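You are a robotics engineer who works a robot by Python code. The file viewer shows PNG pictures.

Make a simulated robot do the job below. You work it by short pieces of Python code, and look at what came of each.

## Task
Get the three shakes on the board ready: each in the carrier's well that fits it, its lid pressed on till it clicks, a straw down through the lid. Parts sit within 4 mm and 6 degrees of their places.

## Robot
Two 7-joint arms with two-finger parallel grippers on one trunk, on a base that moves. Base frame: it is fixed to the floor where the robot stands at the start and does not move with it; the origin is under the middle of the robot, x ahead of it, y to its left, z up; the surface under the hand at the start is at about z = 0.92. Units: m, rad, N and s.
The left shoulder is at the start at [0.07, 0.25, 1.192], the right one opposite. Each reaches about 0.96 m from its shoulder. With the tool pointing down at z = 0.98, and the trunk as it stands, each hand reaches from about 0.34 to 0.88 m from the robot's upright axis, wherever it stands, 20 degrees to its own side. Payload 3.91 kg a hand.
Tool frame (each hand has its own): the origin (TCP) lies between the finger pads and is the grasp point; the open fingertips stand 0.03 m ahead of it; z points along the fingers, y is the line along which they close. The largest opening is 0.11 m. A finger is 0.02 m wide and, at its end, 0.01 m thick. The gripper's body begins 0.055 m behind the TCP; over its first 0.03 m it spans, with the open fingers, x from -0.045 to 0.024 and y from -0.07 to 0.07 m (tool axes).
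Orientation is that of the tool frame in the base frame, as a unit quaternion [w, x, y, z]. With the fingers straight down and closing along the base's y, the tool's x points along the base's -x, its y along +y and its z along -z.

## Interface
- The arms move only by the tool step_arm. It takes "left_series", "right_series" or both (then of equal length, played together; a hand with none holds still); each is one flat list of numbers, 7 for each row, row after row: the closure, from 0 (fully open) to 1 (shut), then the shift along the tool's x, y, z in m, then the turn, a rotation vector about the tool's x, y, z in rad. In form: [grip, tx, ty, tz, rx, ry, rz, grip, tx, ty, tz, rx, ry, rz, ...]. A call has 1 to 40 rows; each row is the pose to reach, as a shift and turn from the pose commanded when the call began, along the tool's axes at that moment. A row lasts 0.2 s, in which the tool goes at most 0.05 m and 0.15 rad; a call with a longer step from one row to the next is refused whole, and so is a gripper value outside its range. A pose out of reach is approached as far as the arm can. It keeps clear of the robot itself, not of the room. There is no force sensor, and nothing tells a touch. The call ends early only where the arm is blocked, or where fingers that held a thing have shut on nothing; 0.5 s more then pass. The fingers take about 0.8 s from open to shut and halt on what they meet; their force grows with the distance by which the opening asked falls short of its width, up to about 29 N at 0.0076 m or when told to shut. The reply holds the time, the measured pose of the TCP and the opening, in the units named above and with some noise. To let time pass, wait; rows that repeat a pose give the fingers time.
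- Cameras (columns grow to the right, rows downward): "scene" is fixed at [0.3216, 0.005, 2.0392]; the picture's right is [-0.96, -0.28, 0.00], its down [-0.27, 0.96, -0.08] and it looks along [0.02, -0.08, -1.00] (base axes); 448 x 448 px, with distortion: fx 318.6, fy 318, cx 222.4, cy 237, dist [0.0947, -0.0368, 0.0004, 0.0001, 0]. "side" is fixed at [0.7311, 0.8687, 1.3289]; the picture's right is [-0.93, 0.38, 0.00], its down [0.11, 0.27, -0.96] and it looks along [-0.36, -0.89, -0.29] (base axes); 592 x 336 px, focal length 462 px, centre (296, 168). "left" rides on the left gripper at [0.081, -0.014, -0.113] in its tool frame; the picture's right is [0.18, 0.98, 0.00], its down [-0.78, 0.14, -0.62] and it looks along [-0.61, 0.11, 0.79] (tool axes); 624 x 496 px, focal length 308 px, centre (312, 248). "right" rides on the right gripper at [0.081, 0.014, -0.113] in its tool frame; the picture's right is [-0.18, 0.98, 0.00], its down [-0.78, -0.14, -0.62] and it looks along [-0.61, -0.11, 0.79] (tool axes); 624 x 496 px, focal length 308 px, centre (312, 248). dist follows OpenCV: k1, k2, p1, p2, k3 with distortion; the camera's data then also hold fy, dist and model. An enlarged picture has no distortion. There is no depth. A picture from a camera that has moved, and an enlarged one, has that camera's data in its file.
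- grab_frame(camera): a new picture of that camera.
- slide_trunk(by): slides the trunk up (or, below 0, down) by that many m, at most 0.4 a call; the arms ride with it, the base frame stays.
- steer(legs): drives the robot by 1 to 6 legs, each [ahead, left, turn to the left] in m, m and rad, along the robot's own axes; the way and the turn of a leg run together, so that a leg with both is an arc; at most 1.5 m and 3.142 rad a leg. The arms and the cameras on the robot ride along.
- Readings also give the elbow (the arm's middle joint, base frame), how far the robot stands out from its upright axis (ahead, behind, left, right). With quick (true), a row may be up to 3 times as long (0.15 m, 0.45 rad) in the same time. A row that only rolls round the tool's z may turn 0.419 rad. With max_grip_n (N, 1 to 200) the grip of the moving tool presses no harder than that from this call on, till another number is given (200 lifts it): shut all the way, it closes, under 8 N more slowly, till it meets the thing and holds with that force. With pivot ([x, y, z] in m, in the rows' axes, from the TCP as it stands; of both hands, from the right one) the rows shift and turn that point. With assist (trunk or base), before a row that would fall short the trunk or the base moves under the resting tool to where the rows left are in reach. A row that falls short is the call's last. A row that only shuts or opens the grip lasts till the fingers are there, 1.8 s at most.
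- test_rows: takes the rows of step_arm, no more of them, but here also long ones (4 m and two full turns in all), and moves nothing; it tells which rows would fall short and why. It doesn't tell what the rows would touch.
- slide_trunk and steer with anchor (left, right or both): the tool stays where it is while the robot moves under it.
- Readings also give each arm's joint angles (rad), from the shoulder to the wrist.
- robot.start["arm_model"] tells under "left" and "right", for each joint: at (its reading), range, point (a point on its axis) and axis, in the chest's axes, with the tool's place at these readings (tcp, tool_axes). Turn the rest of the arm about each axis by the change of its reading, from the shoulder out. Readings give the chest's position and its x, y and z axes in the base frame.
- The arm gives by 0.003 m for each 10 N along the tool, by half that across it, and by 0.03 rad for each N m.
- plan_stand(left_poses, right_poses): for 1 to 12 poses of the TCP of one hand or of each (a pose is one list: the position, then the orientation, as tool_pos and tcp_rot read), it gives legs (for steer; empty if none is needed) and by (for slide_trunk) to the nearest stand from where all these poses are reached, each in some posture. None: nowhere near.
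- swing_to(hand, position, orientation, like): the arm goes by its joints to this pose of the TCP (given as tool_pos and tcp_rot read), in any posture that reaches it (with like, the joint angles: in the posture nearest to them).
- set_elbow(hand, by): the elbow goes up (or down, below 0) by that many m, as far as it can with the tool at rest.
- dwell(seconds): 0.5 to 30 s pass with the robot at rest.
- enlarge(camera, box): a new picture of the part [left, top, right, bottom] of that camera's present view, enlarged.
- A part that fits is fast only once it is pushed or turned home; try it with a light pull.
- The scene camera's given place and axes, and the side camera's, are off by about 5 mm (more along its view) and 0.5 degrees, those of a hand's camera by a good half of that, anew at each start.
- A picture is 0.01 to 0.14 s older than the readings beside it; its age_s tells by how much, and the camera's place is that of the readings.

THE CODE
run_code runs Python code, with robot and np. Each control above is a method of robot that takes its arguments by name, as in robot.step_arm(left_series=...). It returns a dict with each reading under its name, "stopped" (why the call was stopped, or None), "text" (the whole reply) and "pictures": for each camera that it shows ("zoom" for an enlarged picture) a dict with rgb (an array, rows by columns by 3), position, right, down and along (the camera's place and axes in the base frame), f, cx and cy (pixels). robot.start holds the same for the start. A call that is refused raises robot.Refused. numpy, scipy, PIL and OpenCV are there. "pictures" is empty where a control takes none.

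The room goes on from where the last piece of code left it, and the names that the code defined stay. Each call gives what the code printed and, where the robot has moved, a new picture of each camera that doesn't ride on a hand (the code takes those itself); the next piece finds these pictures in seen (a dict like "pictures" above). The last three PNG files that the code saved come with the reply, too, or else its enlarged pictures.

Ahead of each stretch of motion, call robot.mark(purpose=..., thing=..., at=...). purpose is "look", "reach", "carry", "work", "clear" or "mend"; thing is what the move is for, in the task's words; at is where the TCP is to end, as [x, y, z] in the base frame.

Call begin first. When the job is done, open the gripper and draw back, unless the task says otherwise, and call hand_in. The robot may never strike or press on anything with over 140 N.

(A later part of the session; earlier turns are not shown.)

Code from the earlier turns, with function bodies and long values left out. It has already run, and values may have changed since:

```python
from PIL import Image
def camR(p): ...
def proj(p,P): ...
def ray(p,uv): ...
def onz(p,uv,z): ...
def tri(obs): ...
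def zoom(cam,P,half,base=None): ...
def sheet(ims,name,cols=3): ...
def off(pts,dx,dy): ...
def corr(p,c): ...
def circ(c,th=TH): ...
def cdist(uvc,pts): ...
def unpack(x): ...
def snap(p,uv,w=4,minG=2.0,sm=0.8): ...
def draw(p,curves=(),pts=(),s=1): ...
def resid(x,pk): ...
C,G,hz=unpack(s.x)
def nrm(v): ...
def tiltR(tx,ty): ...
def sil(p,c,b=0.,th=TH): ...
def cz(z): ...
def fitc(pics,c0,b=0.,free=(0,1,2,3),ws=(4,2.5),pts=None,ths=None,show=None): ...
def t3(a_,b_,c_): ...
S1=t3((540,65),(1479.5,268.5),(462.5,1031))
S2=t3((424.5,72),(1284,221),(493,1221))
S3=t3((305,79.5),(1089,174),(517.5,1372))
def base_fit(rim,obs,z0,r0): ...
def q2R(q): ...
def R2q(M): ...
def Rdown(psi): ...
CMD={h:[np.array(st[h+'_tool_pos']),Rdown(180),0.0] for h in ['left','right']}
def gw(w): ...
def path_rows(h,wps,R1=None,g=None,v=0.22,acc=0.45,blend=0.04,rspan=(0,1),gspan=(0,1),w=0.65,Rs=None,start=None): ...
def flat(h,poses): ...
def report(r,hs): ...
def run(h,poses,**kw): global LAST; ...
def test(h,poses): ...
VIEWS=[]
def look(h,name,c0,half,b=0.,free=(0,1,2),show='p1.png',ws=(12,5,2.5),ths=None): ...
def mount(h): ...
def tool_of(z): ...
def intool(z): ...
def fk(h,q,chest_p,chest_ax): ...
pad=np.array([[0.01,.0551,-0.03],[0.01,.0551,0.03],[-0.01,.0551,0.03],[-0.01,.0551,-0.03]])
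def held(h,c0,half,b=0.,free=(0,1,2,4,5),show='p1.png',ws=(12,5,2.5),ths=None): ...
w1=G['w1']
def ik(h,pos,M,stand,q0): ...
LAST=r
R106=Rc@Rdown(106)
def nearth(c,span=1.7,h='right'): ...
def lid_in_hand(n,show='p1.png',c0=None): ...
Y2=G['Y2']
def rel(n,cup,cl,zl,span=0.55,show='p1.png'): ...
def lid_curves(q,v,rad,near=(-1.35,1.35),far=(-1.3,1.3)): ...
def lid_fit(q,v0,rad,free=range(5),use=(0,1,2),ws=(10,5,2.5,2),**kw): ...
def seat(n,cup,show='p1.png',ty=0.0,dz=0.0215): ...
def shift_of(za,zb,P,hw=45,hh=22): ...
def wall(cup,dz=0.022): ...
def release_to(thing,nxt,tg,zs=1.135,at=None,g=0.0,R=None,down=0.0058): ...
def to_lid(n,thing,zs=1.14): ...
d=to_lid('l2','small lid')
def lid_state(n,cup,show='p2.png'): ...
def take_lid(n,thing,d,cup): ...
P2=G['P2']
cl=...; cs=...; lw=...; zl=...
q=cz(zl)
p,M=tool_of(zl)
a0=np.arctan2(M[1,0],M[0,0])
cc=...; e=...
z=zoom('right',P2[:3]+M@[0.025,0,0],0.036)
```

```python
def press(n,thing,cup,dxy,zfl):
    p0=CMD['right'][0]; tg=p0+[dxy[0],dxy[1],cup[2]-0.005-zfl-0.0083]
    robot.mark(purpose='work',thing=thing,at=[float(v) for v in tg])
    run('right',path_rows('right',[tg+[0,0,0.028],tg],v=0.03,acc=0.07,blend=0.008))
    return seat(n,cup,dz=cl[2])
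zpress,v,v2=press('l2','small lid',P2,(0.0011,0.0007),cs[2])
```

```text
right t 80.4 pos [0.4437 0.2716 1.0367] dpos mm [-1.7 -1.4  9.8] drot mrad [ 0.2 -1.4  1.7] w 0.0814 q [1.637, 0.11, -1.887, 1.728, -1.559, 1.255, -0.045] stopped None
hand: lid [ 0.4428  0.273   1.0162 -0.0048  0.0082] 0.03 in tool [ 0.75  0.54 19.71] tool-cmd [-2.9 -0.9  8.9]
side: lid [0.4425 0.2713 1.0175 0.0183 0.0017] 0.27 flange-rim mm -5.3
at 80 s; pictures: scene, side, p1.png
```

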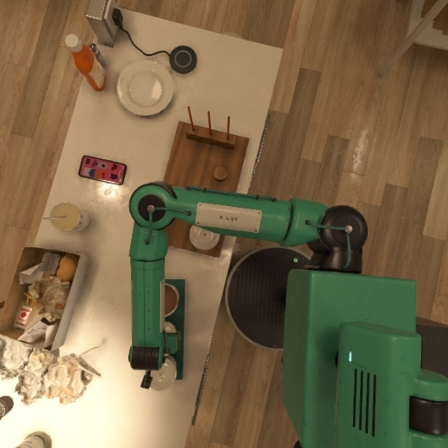

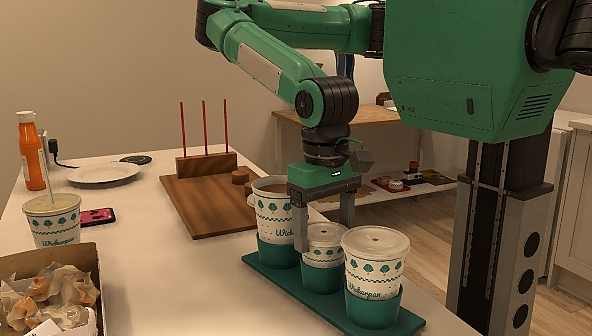

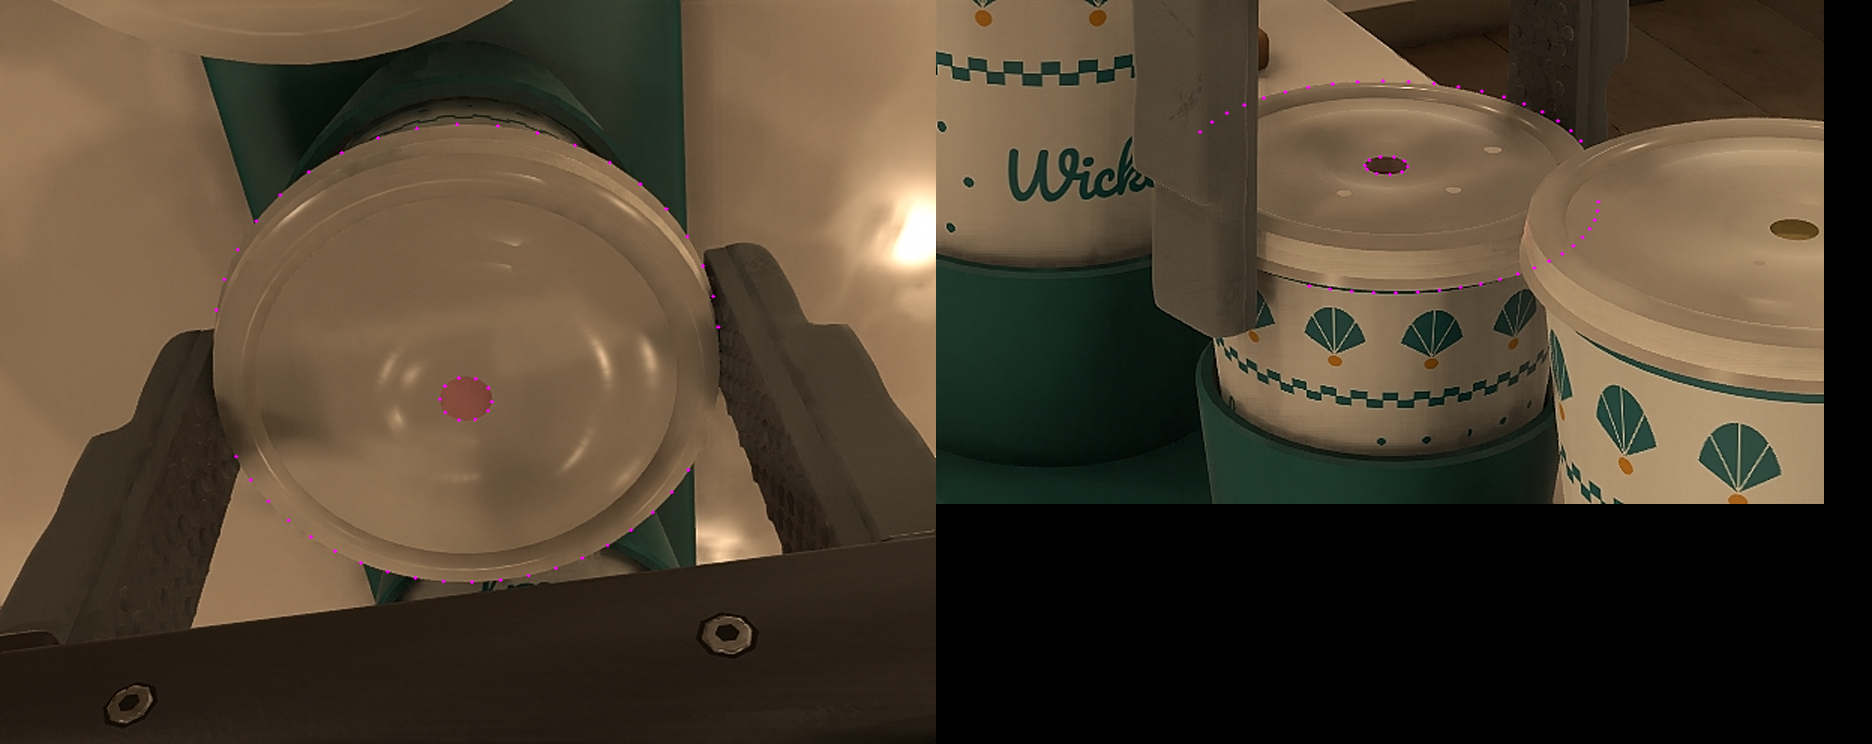

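```python
def pull(n,thing,cup,up=0.013):
    pp=CMD['right'][0].copy()
    robot.mark(purpose='work',thing=thing,at=[float(v) for v in pp+[0,0,up]])
    run('right',[(pp+[0,0,up*d_],R106,1.0) for d_ in (0.37,0.67,0.89,1)])
    z_,v,v2=seat(n,cup,dz=cl[2]); print('cup rose mm',shift_of(zpress,z_,wall(cup,0.02),40,16))
pull('l2','small lid',P2)
```

```text
right t 81.5 pos [0.444  0.2734 1.0393] dpos mm [-1.4  0.4 -0.6] drot mrad [ 0.2 -1.4  1.7] w 0.0814 q [1.644, 0.113, -1.881, 1.737, -1.553, 1.262, -0.04] stopped None
hand: lid [ 0.4443  0.2729  1.0221 -0.0039  0.0137] 0.03 in tool [ 0.75  0.54 19.58] tool-cmd [-1.4 -0.9  1.8]
side: lid [ 0.4427  0.2713  1.0209 -0.0064  0.0049] 0.14 flange-rim mm -2.0
cup rose mm (np.float64(3.21), 0.93)
at 82 s; pictures: scene, side, p1.png
```

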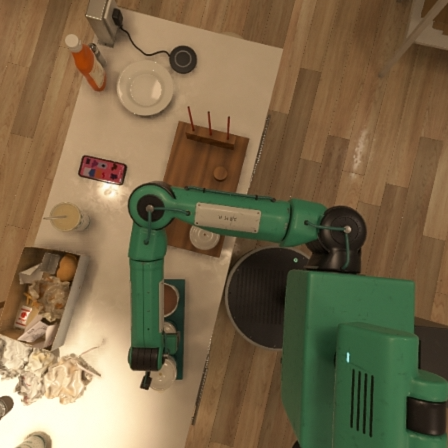

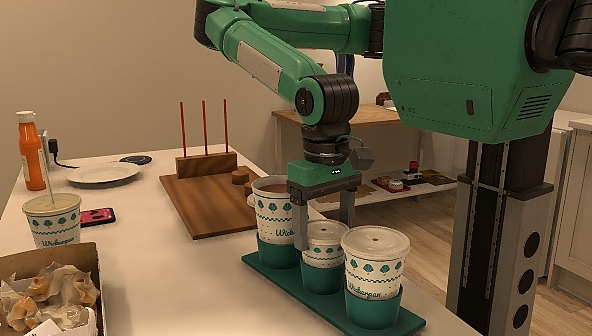

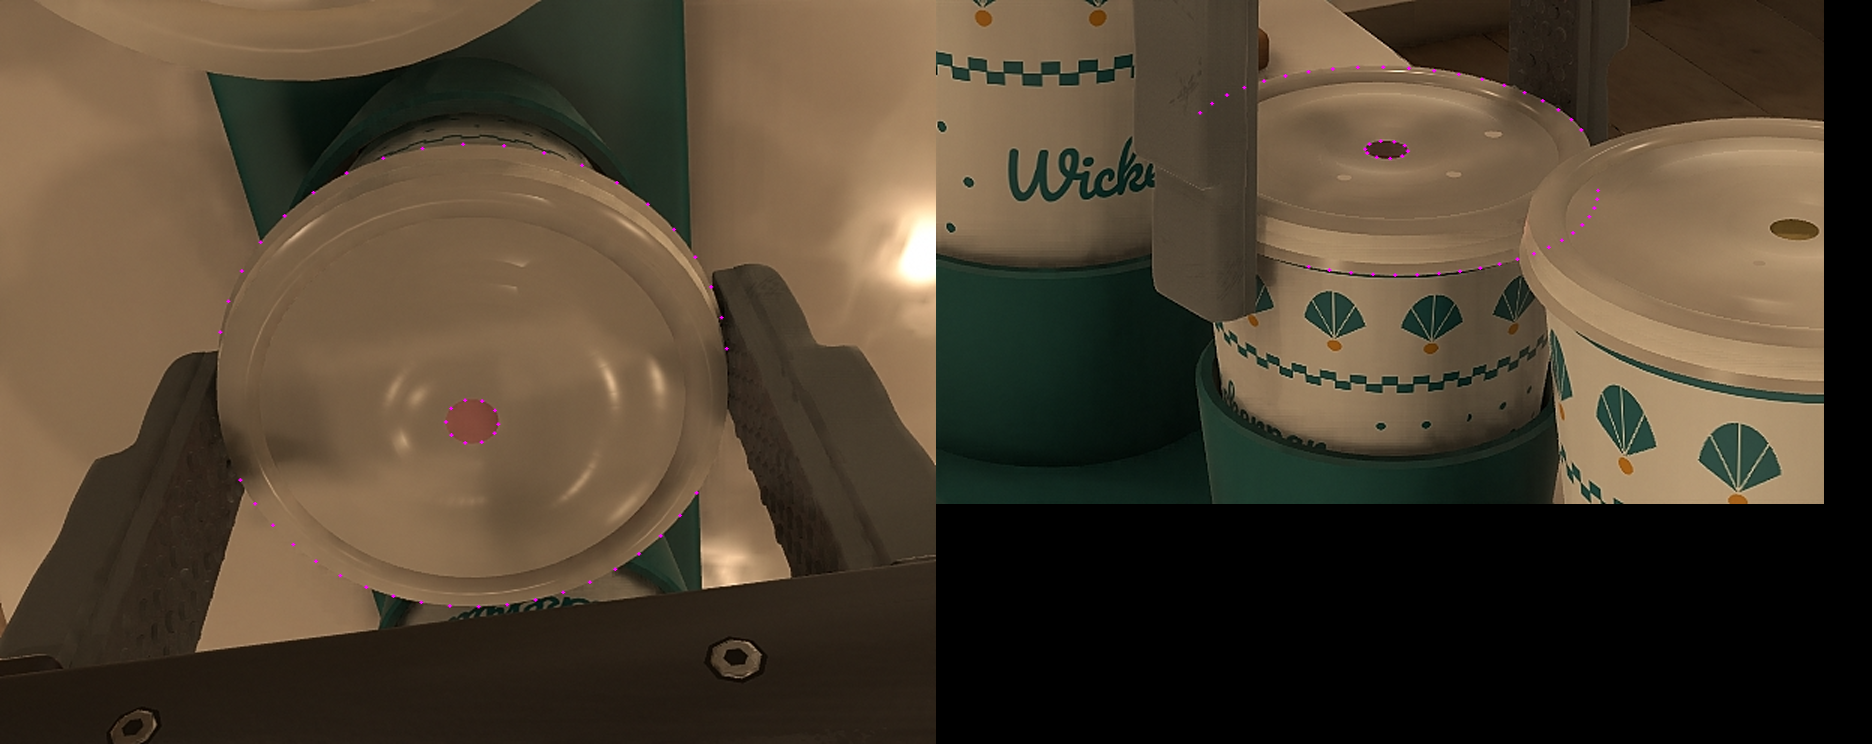

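```python
release_to('small lid',None,None,down=0.0048)
d=to_lid('l3','large lid')
lid_state('l2',P2);
```

```text
right t 82.2 pos [0.4437 0.272  1.035 ] dpos mm [-1.7 -1.  -0.1] drot mrad [ 0.2 -1.4  1.7] w 0.0814 q [1.639, 0.112, -1.885, 1.737, -1.56, 1.257, -0.038] stopped None
right t 82.8 pos [0.4448 0.2728 1.0349] dpos mm [-0.6 -0.2 -0.2] drot mrad [-3.   1.   1.7] w 0.1099 q [1.637, 0.112, -1.887, 1.735, -1.559, 1.257, -0.04] stopped None
min z near chocolate cup 1.135824164775851
right t 86.8 pos [ 0.4137 -0.069   1.0083] dpos mm [-2.2 -1.4 -0.7] drot mrad [-3.   1.   1.7] w 0.1099 q [1.632, 1.044, -2.061, 2.36, -1.874, 1.244, -0.291] stopped None
l3 [ 0.4138 -0.0671  0.9527  0.0524] d mm [-0.8  1.5 -1.1] err 0.23
in tool [0.001  0.0017 0.0565] [-0.0035 -0.0009  0.0002]
l2 side: lid [ 0.4424  0.2713  1.0176 -0.0002 -0.0013] 0.04 flange-rim mm -5.2
at 87 s; pictures: scene, side, p1.png, p2.png
```

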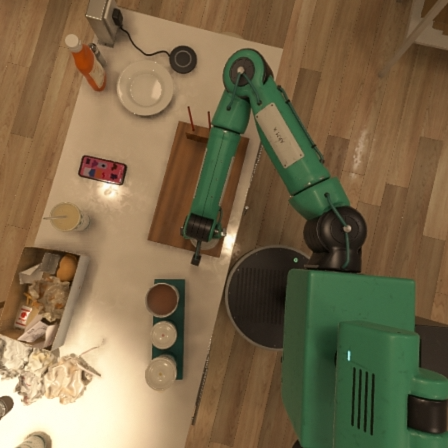

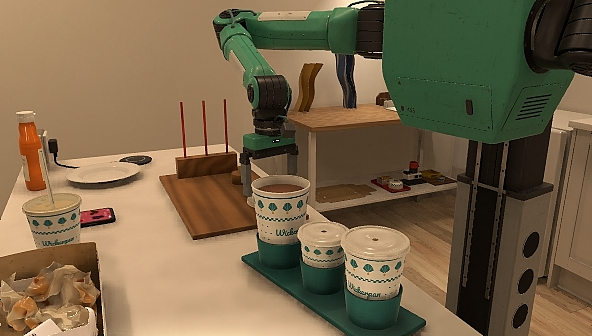

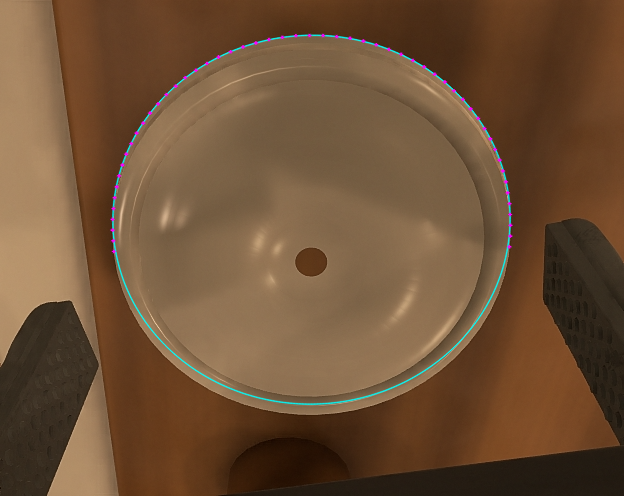

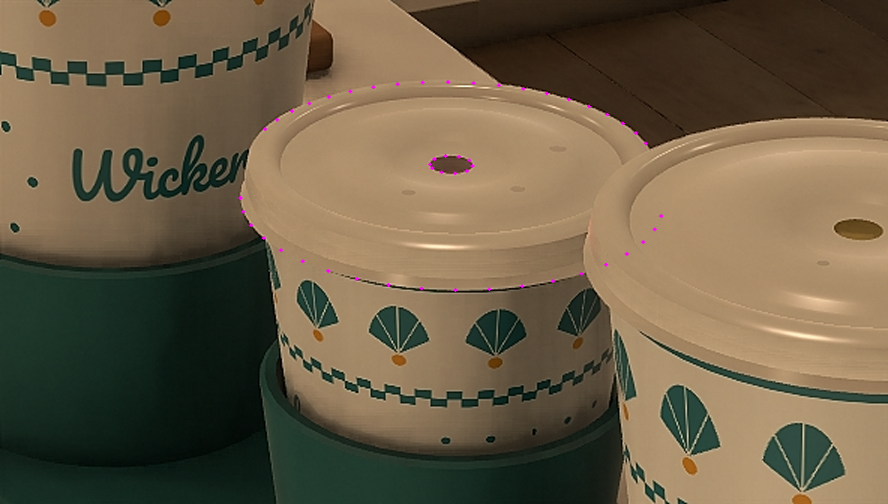

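```python
B2=G['B2'].copy()
za=zoom('side',B2[:3],0.05); zb=zoom('scene',B2[:3],0.09)
B2,e=fitc([cz(za),cz(zb)],[0.4727,0.1638,1.0731,0.0497,0,0],0.0013,range(4),ws=(1.5,1.5)); print(B2,e)
if take_lid('l3','large lid',d,B2):
    cl,ch,zl=lid_in_hand('l3',show=None); cc,lw,cs=rel('l3',B2,cl,zl,span=0.9)
```

```text
[0.4726 0.1635 1.0733 0.05   0.     0.    ] 0.24
right t 89.6 pos [ 0.4154 -0.0666  0.9728] dpos mm [-1.6 -0.  -0.2] drot mrad [-4.6  2.2  1.7] w 0.1037 q [1.562, 1.009, -2.096, 2.311, -1.955, 1.192, -0.272] stopped None
flange in tool mm [ 0.24  0.49 21.31] 0.04 hole [ 0.27  0.52 14.61  4.15] 0.01
right t 92.5 pos [0.4732 0.1644 1.1223] dpos mm [-1.4 -0.1 -0.5] drot mrad [-4.6  2.2  1.7] w 0.1037 q [1.775, 0.414, -1.815, 1.948, -1.456, 1.356, -0.152] stopped None
flange in tool mm [ 0.12  0.44 21.77] 0.22 hole [-0.05  0.52 15.07  4.16] 0.01
hand cam: cup [0.4726 0.1631 1.0733 0.05  ] 0.75 lid [0.4741 0.165  1.1013] cup-lid mm [ -1.5  -1.9 -28. ] tool-cmd [-0.9  0.4  0.3]
side: lid [0.4724 0.165  1.1032 0.0524 0.0023 0.0109] 0.04
at 92 s; pictures: scene, side, p1.png
```

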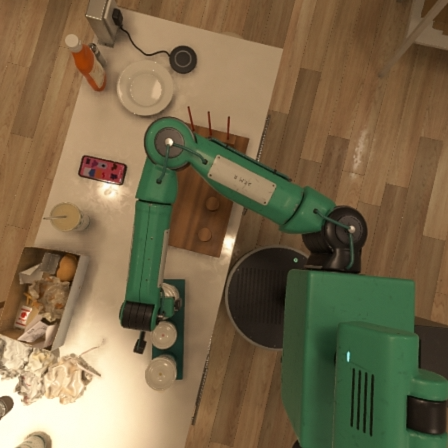

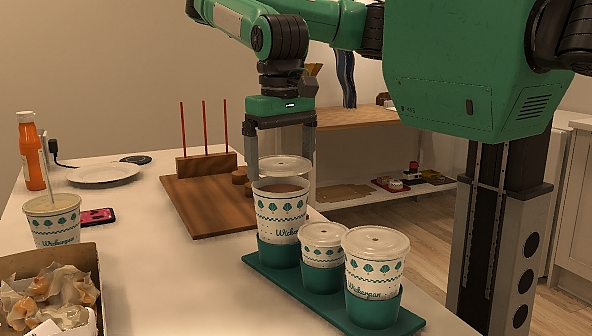

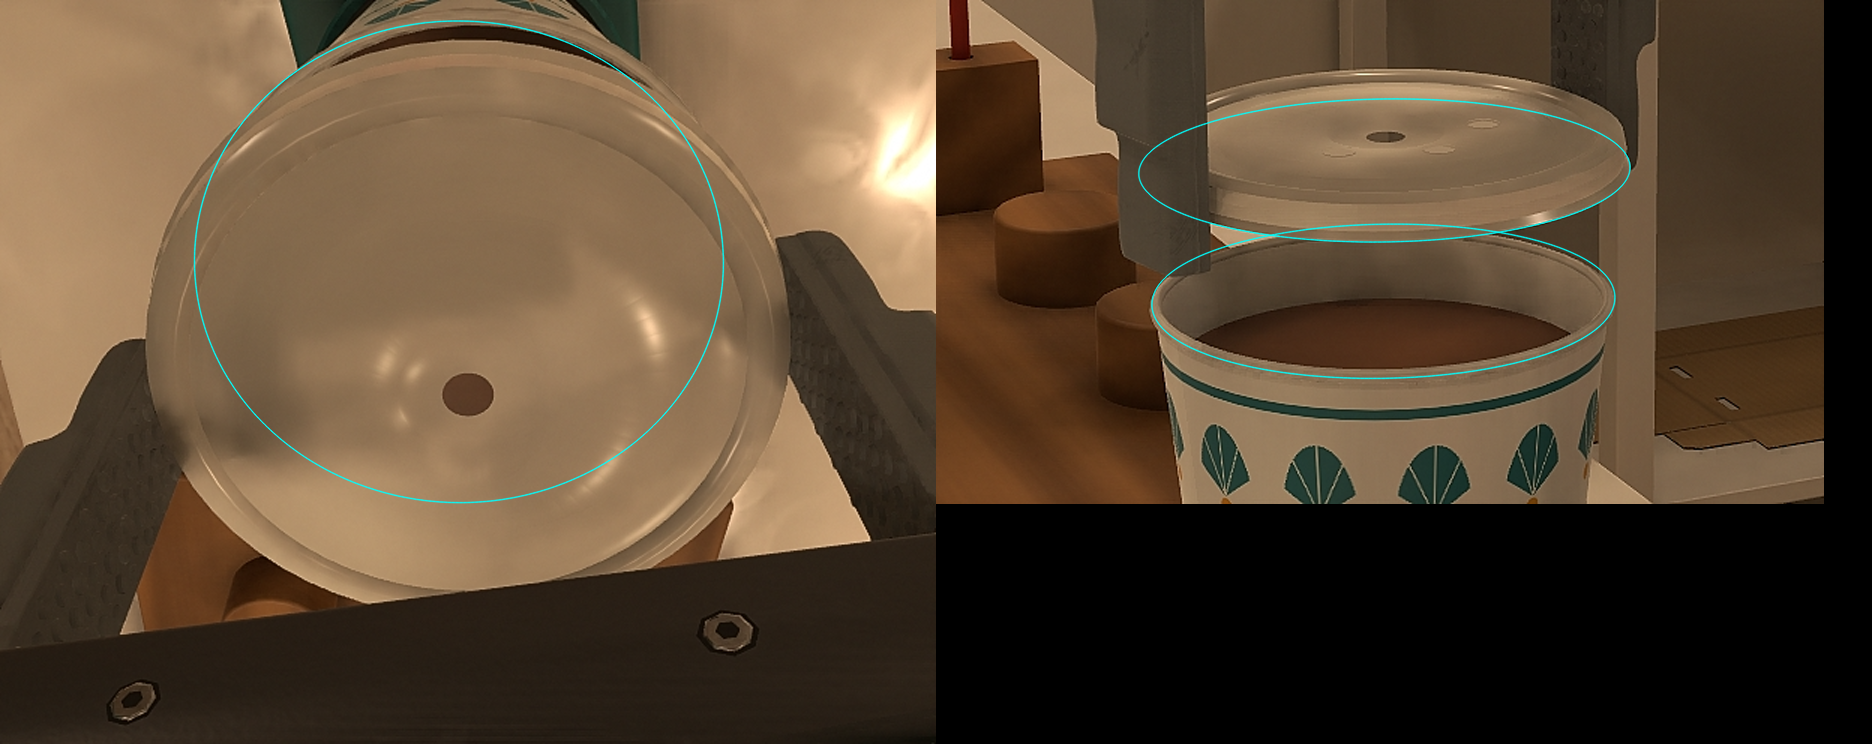

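```python
q=cz(zl); p,M=tool_of(zl); a0=np.arctan2(M[1,0],M[0,0])
c0=B2[:4].copy(); c0[2]=lw[2]-(cs[2]-B2[2])
cc,e=fitc([q],c0,0.0013,(0,1),pts=[np.array([(299,68),(640,60),(690,112),(465,12),(255,113)])/1.5],ws=(2,1.5),ths=[a0-0.17+np.linspace(-1.1,1.1,70)]); print(cc,e,np.round((cc[:3]-lw)*1e3,1))
z=zoom('right',B2[:3]+M@[0.035,0,0],0.04); Image.fromarray(draw(z,[],sil(cz(z),cc,0.0013,np.linspace(0,6.28,50)),s=1.5)).save('p1.png')
```

```text
[0.4749 0.1651 1.0714 0.05  ] 0.42 [  0.9   0.  -29.9]
at 92 s; pictures: p1.png
```

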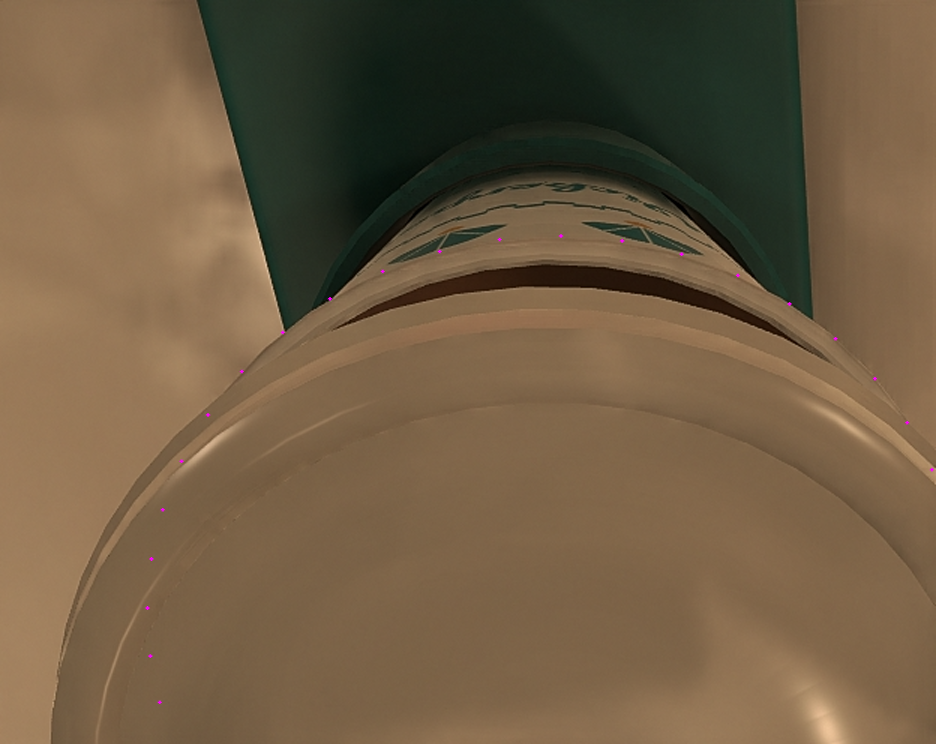

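```python
zpress,v,v2=press('l3','large lid',B2,(0.0008,-0.0002),cs[2]-0.0004)
```

```text
right t 94.6 pos [0.4748 0.1656 1.088 ] dpos mm [-0.6  1.3  8. ] drot mrad [-1.4 -0.2  1.7] w 0.1037 q [1.719, 0.407, -1.852, 1.939, -1.525, 1.316, -0.143] stopped None
hand: lid [0.4738 0.1649 1.0668 0.0014 0.0074] 0.04 in tool [ 0.12  0.49 21.34] tool-cmd [-2.1  0.4  8.2]
side: lid [0.4728 0.1635 1.0676 0.0148 0.0219] 0.26 flange-rim mm -5.7
at 95 s; pictures: scene, side, p1.png
```

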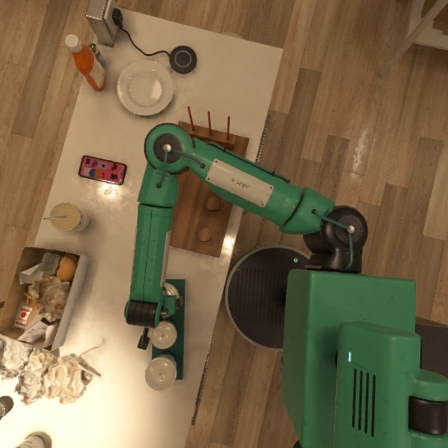

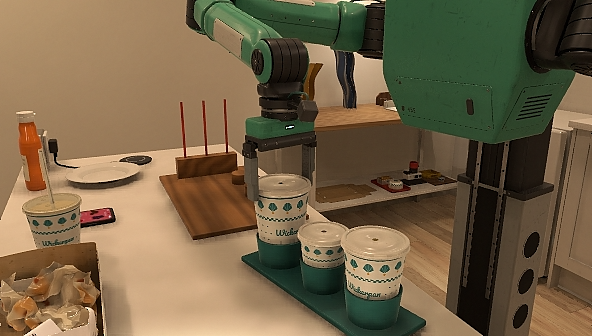

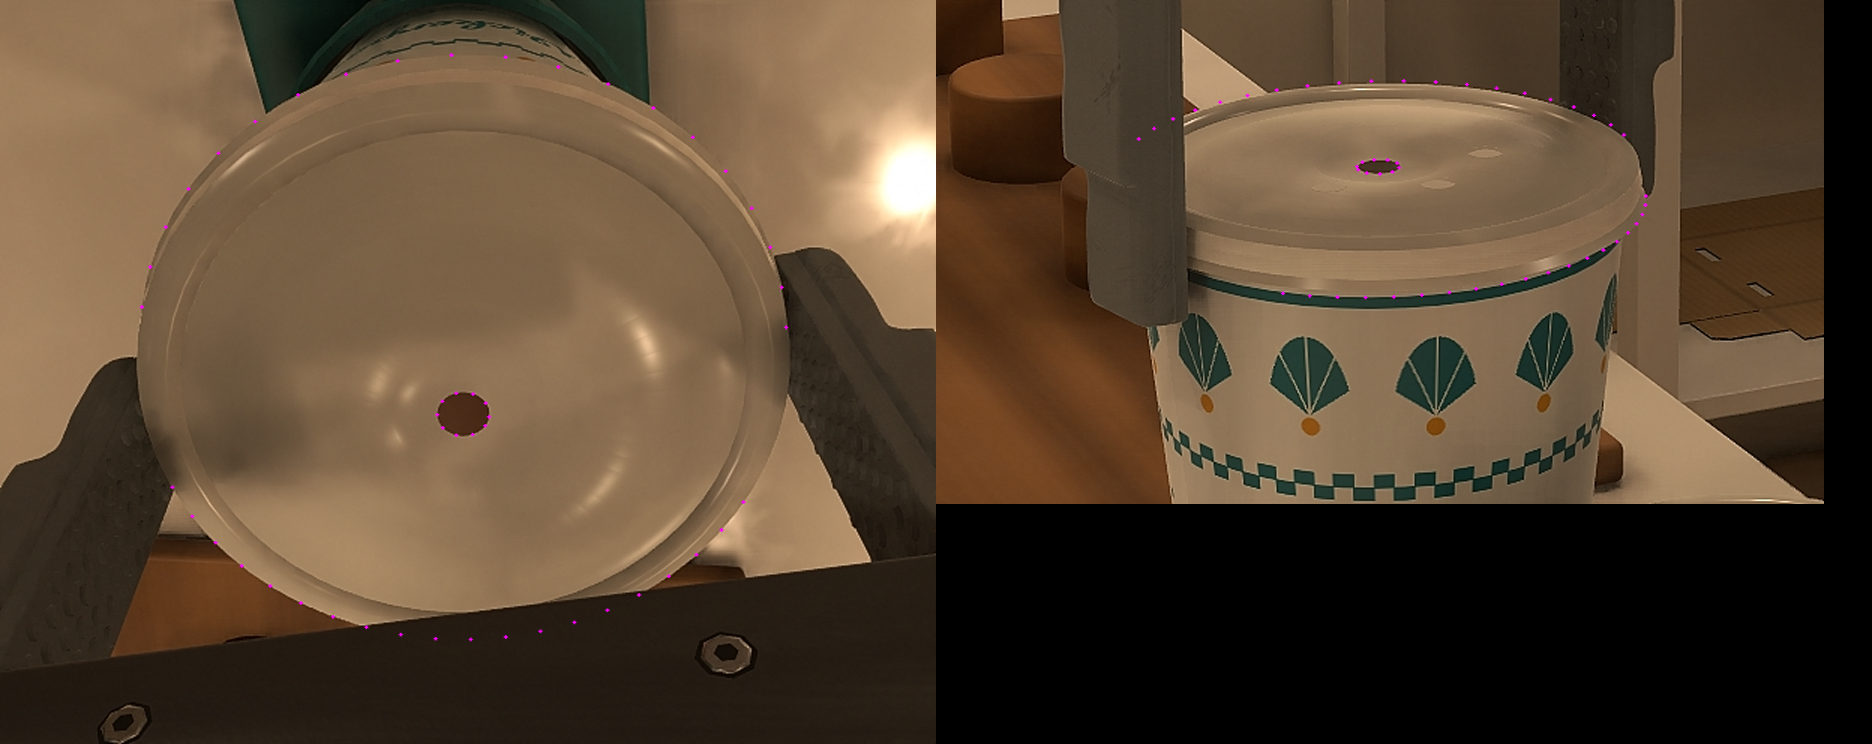

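```python
pull('l3','large lid',B2,0.013)
```

```text
right t 95.7 pos [0.4744 0.1639 1.092 ] dpos mm [-1.  -0.4 -1. ] drot mrad [-3.4  3.8  1.7] w 0.1037 q [1.724, 0.408, -1.845, 1.941, -1.515, 1.325, -0.143] stopped None
hand: lid [0.4734 0.1637 1.07   0.0012 0.0104] 0.02 in tool [ 0.04  0.5  21.28] tool-cmd [-2.4 -0.6 -1.7]
side: lid [0.4729 0.1635 1.0714 0.0166 0.0271] 0.29 flange-rim mm -1.9
cup rose mm (np.float64(3.58), 1.0)
at 96 s; pictures: scene, side, p1.png
```

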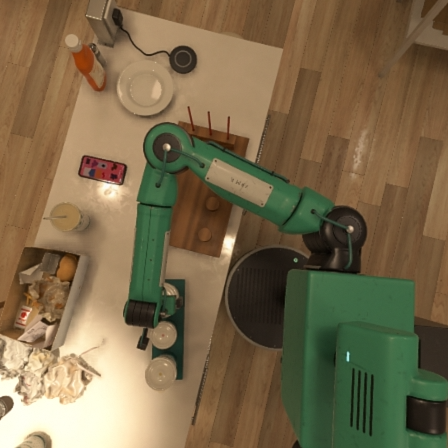

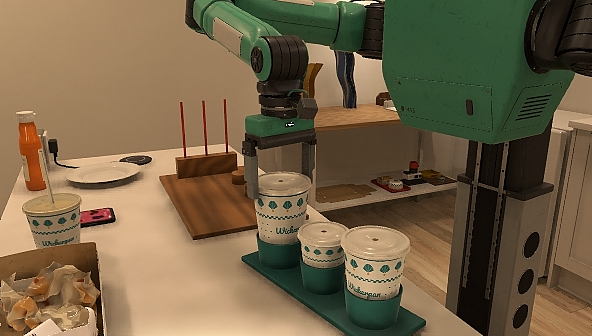

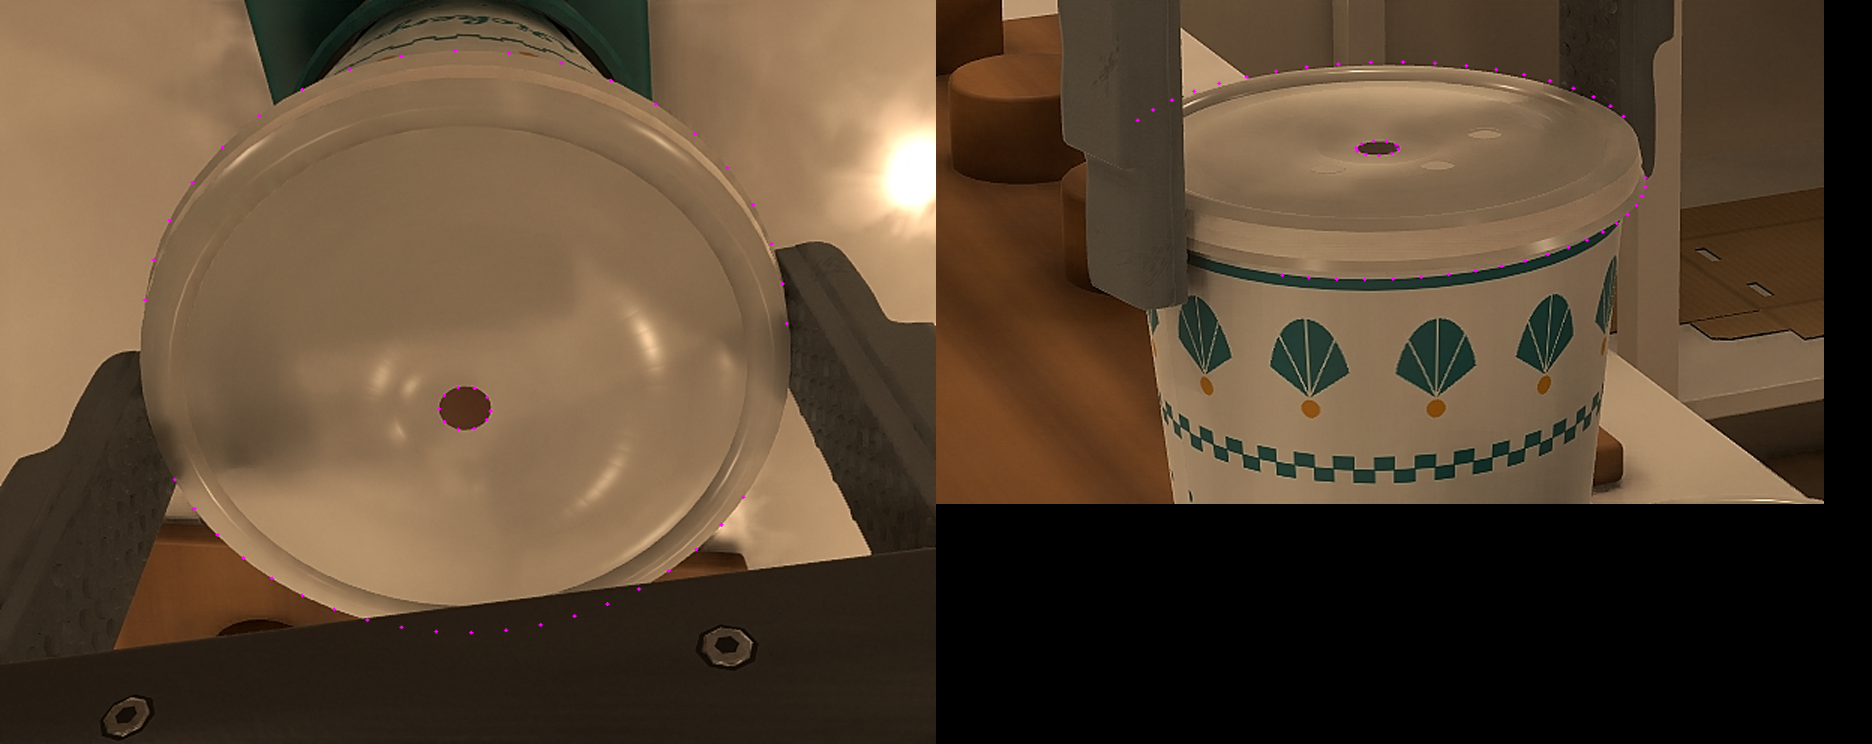

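```python
release_to('large lid',None,None,down=0.0057)
SS=[S1[0],S2[0],S3[0]]
def to_straw(i,up,gspan=(0.3,0.8)):
    p0=CMD['right'][0]; tg=SS[i]+[0.0018,0.0015,0.048]
    robot.mark(purpose='reach',thing='straw',at=[float(tg[0]),float(tg[1]),1.127])
    rows=path_rows('right',[np.r_[p0[:2],up],tg+[0,0,0.022],tg],R106,g=gw(0.032),gspan=gspan,blend=[0.025,0.04])
    run('right',rows)
    z=zoom('right',SS[i]-[0,0,0.005],0.035); z2=zoom('side',SS[i]+[0,0,0.01],0.06); p,M=tool_of(z); wd=LAST['right_gripper_width']/0.1102
    sheet([draw(z,[],sil(cz(z),np.r_[SS[i],0.0031],0,np.linspace(0,6.28,12)),s=1.5),draw(z2,[proj(cz(z2),(pad*[1,s_*wd,1])@M.T+p) for s_ in(1,-1)],s=1.5)],'p1.png',2); return z
zst=to_straw(0,1.15)
LS={n:lid_state(n,cup,show='p2.png' if n=='l3' else None) for n,cup in(('l1',Y2),('l2',P2),('l3',B2))}
```

```text
right t 96.4 pos [0.4738 0.1652 1.0892] dpos mm [-1.6  0.9  1.9] drot mrad [-1.8  2.6  1.7] w 0.1037 q [1.719, 0.408, -1.848, 1.941, -1.522, 1.319, -0.141] stopped None
right t 97.0 pos [0.4743 0.1618 1.0869] dpos mm [-1.1 -2.5 -0.4] drot mrad [-3.4  3.8  1.7] w 0.1101 q [1.717, 0.41, -1.85, 1.941, -1.524, 1.319, -0.143] stopped None
right t 102.0 pos [ 0.4291 -0.3994  1.1914] dpos mm [-1.8 -0.2  1.3] drot mrad [-3.   1.   4.5] w 0.0321 q [1.902, 1.873, -1.651, 2.093, -1.543, 1.822, -1.426] stopped None
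l1 side: lid [ 0.4136  0.3724  1.0425 -0.001   0.0016] 0.03 flange-rim mm -4.7
l2 side: lid [ 0.4424  0.2713  1.0176 -0.0004 -0.0014] 0.19 flange-rim mm -5.2
l3 side: lid [ 0.4726  0.1635  1.0677 -0.0015  0.0026] 0.23 flange-rim mm -5.6
at 102 s; pictures: scene, side, p1.png, p2.png
```

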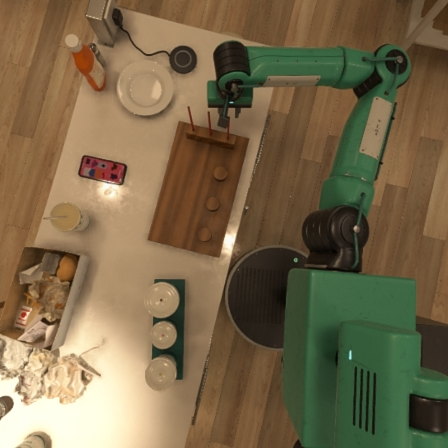

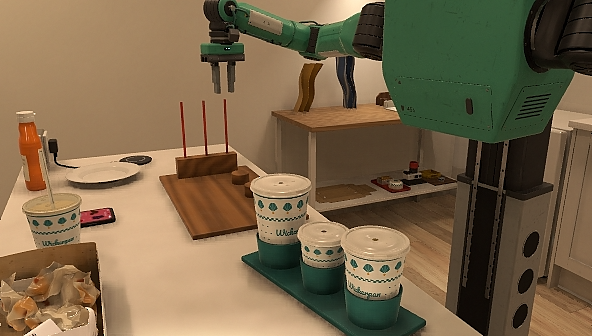

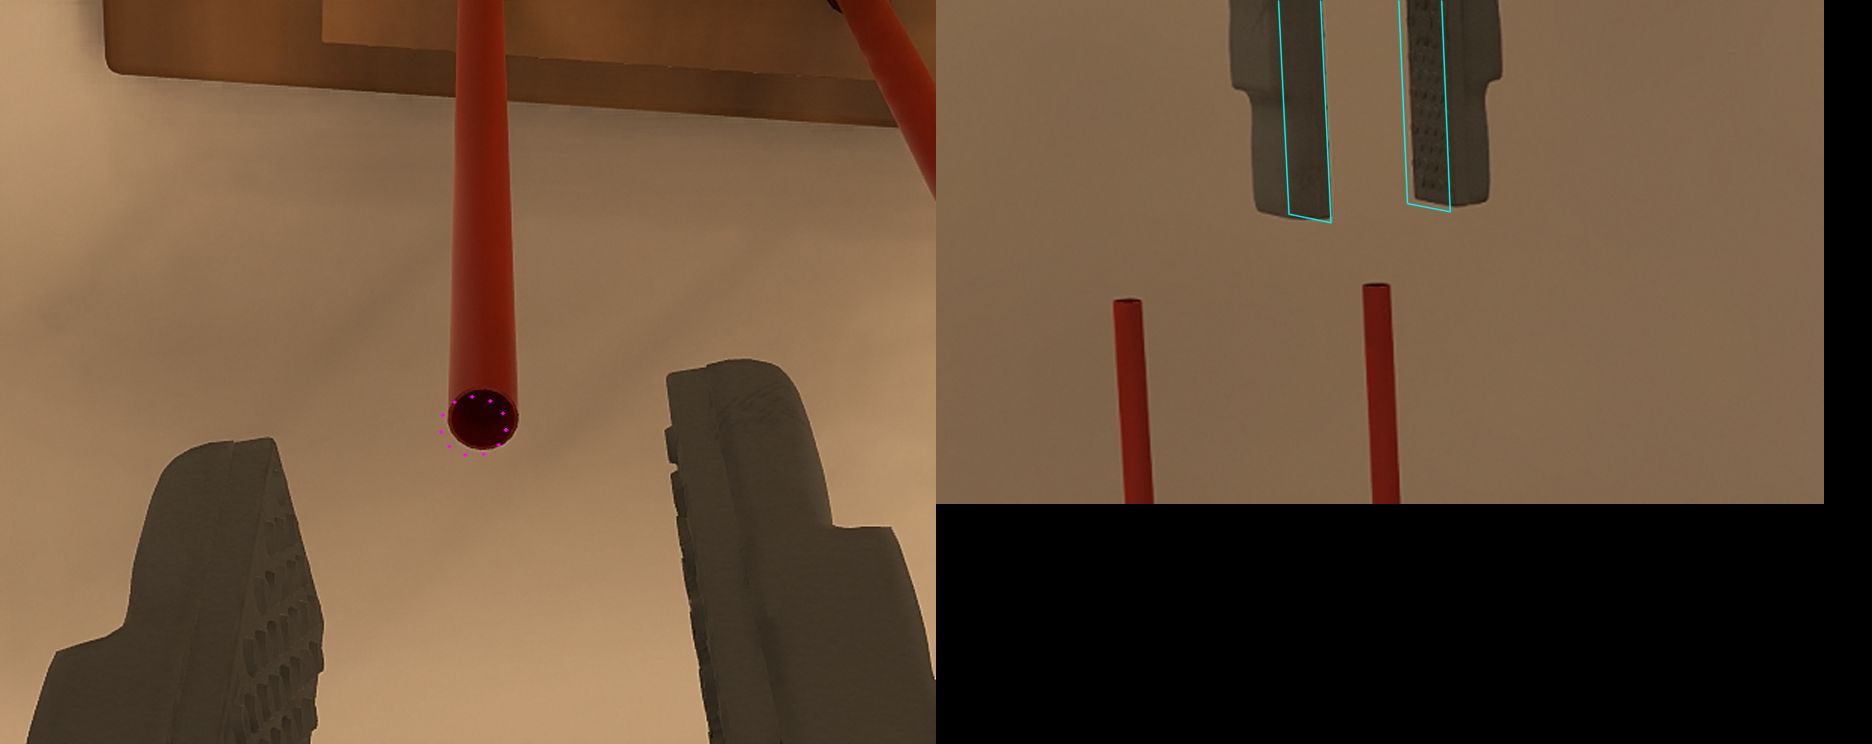

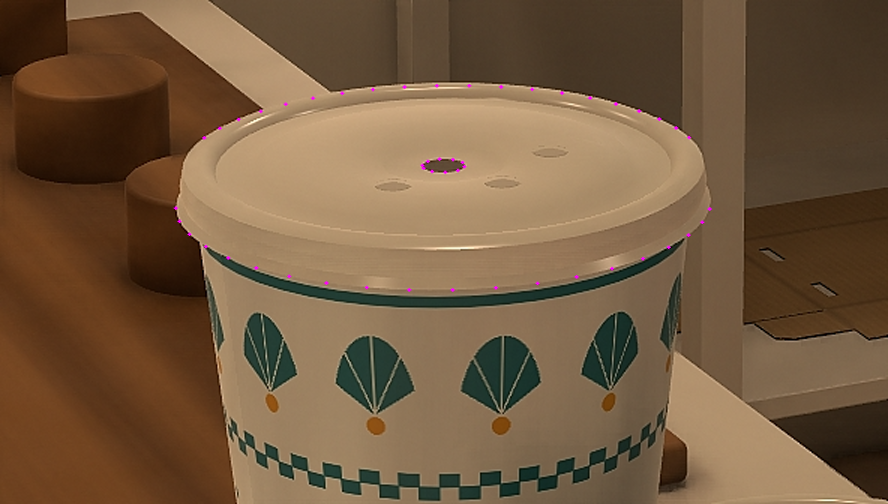

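```python
def straw_top(z,i):
    p,M=tool_of(z); u=proj(cz(z),SS[i])[0]; im=z['rgb'].astype(int); m=(im[...,0]<75)&(im[...,1]<14)
    yy,xx=np.nonzero(m); k=np.hypot(xx-u[0],yy-u[1])<50; uv=np.array([xx[k].mean()+.5,yy[k].mean()+.5])
    d=onz(intool(z),uv,0.0495)[0]; print('top px',uv*1.5,k.sum(),'in tool mm',d*1e3); return d
def grip_straw(d):
    tg=CMD['right'][0]+R106@np.array([d[0]-0.0003,d[1]-0.0005,0])+[0,0,-0.0645]
    robot.mark(purpose='reach',thing='straw',at=[float(v) for v in tg])
    run('right',path_rows('right',[tg+[0,0,0.045],tg],g=gw(0.02),gspan=(0.3,1),v=0.1,blend=0.01)+[(tg,R106,1.0)],max_grip_n=8)
    z=zoom('right',tg-[0,0,0.06],0.055); z2=zoom('side',tg-[0,0,0.06],0.1); sheet([draw(z,s=1.5),draw(z2,s=1.5)],'p1.png',2)
d=straw_top(zst,0)
if np.abs(d[:2]).max()<0.004: grip_straw(d)
```

```text
top px [483.1753 418.1784] 1271 in tool mm [ 0.0277 -0.1005 49.5   ]
right t 104.9 pos [ 0.4275 -0.4007  1.1267] dpos mm [-2.9 -1.1  1.1] drot mrad [-3.4  3.8  1.7] w 0.0061 q [1.824, 1.899, -1.766, 2.107, -1.621, 1.651, -1.438] stopped None
at 105 s; pictures: scene, side, p1.png
```

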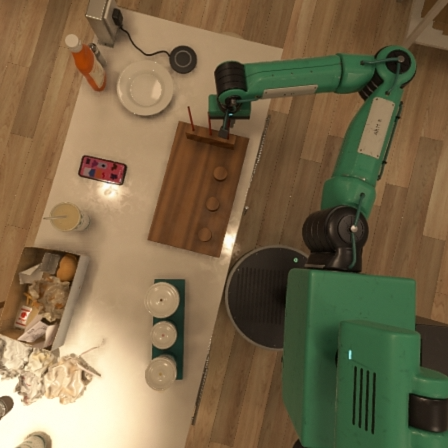

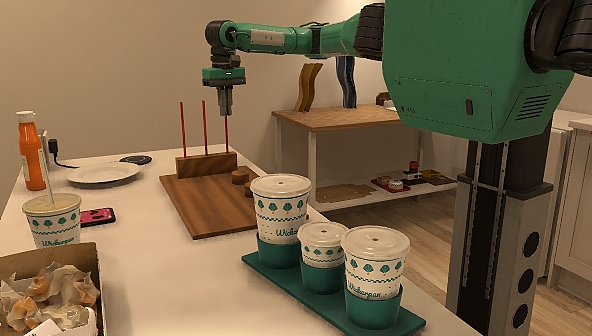

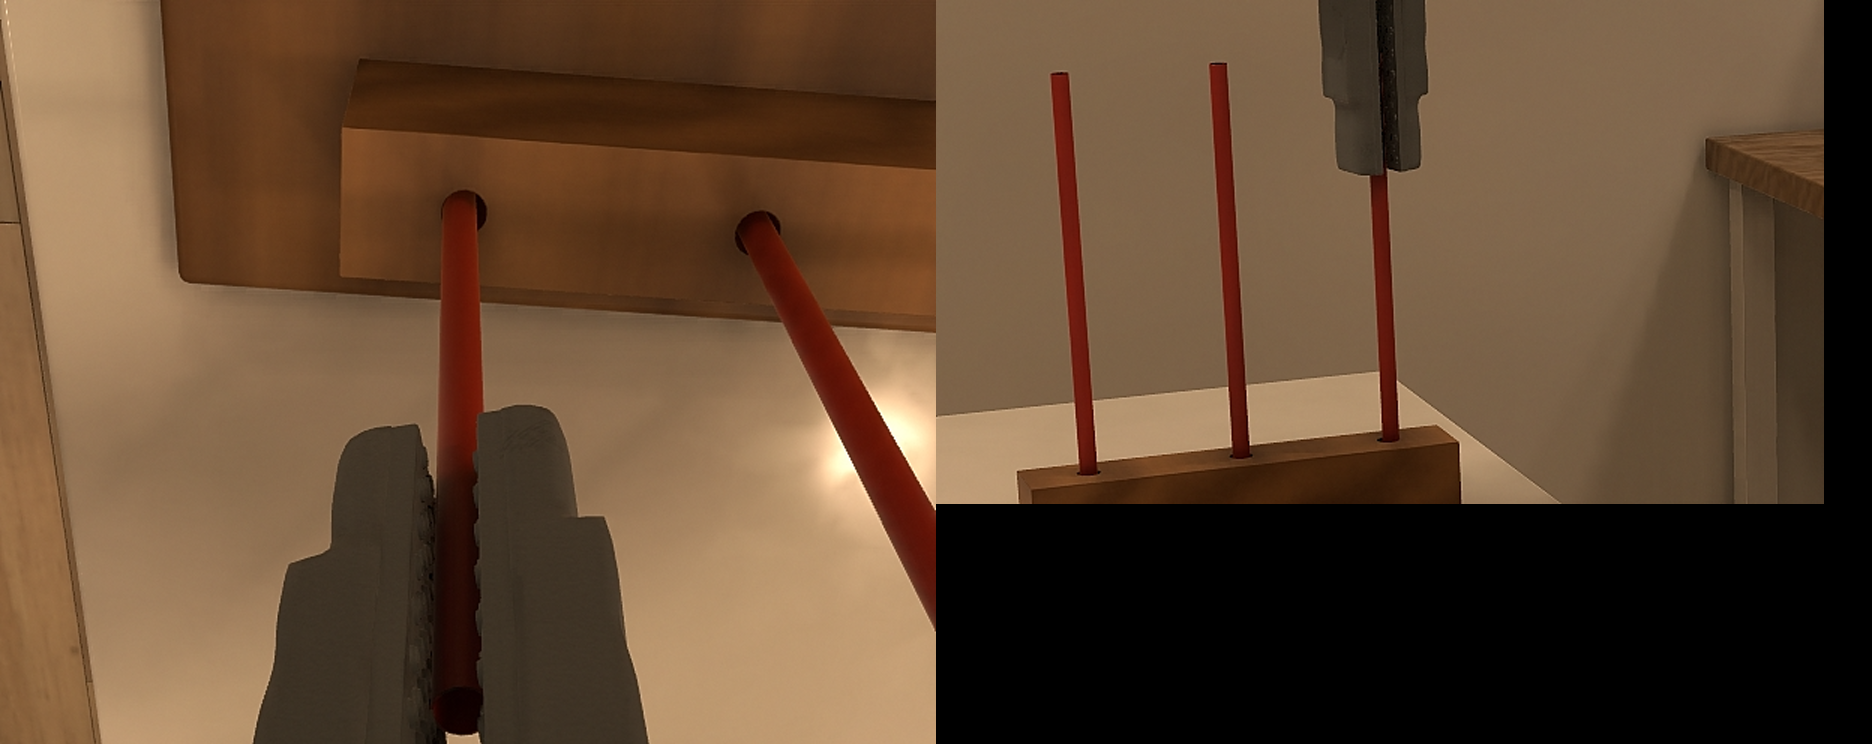

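```python
HOLE={n:LS[n][0][:3]+[0,0,hz] for n in LS}; print(HOLE)
def carry_straw(n,Ls=0.192,gap=0.014,o=(0.0018,0.0015)):
    p0=CMD['right'][0]; H=HOLE[n]; tg=H+[o[0],o[1],gap+Ls-0.001]; zt=1.077+Ls+0.025
    robot.mark(purpose='carry',thing='straw',at=[float(v) for v in tg])
    rows=path_rows('right',[p0+[0,0,0.115],[0.5*(p0[0]+tg[0]),0.0,zt],np.r_[tg[:2],zt],tg],blend=[0.05,0.1,0.03])
    run('right',rows); return view_tip(n)
def view_tip(n):
    H=HOLE[n]; z=zoom('right',H+[0,0,0.008],0.036); z2=zoom('side',H+[0,0,0.01],0.036); z3=zoom('side',H+[0,0,0.085],0.11)
    sheet([draw(z,s=1.5),draw(z2,s=1.5)],'p1.png',2); return z,z2,z3
zt1,zt2,zt3=carry_straw('l1')
```

```text
{'l1': array([0.4136, 0.3724, 1.0492]), 'l2': array([0.4424, 0.2713, 1.0243]), 'l3': array([0.4726, 0.1635, 1.0744])}
right t 111.1 pos [0.4142 0.3727 1.2544] dpos mm [-1.2 -1.2  0.2] drot mrad [-0.2  1.4  0.1] w 0.0061 q [1.888, -0.101, -1.58, 1.47, -1.257, 1.56, -0.082] stopped None
at 111 s; pictures: scene, side, p1.png
```

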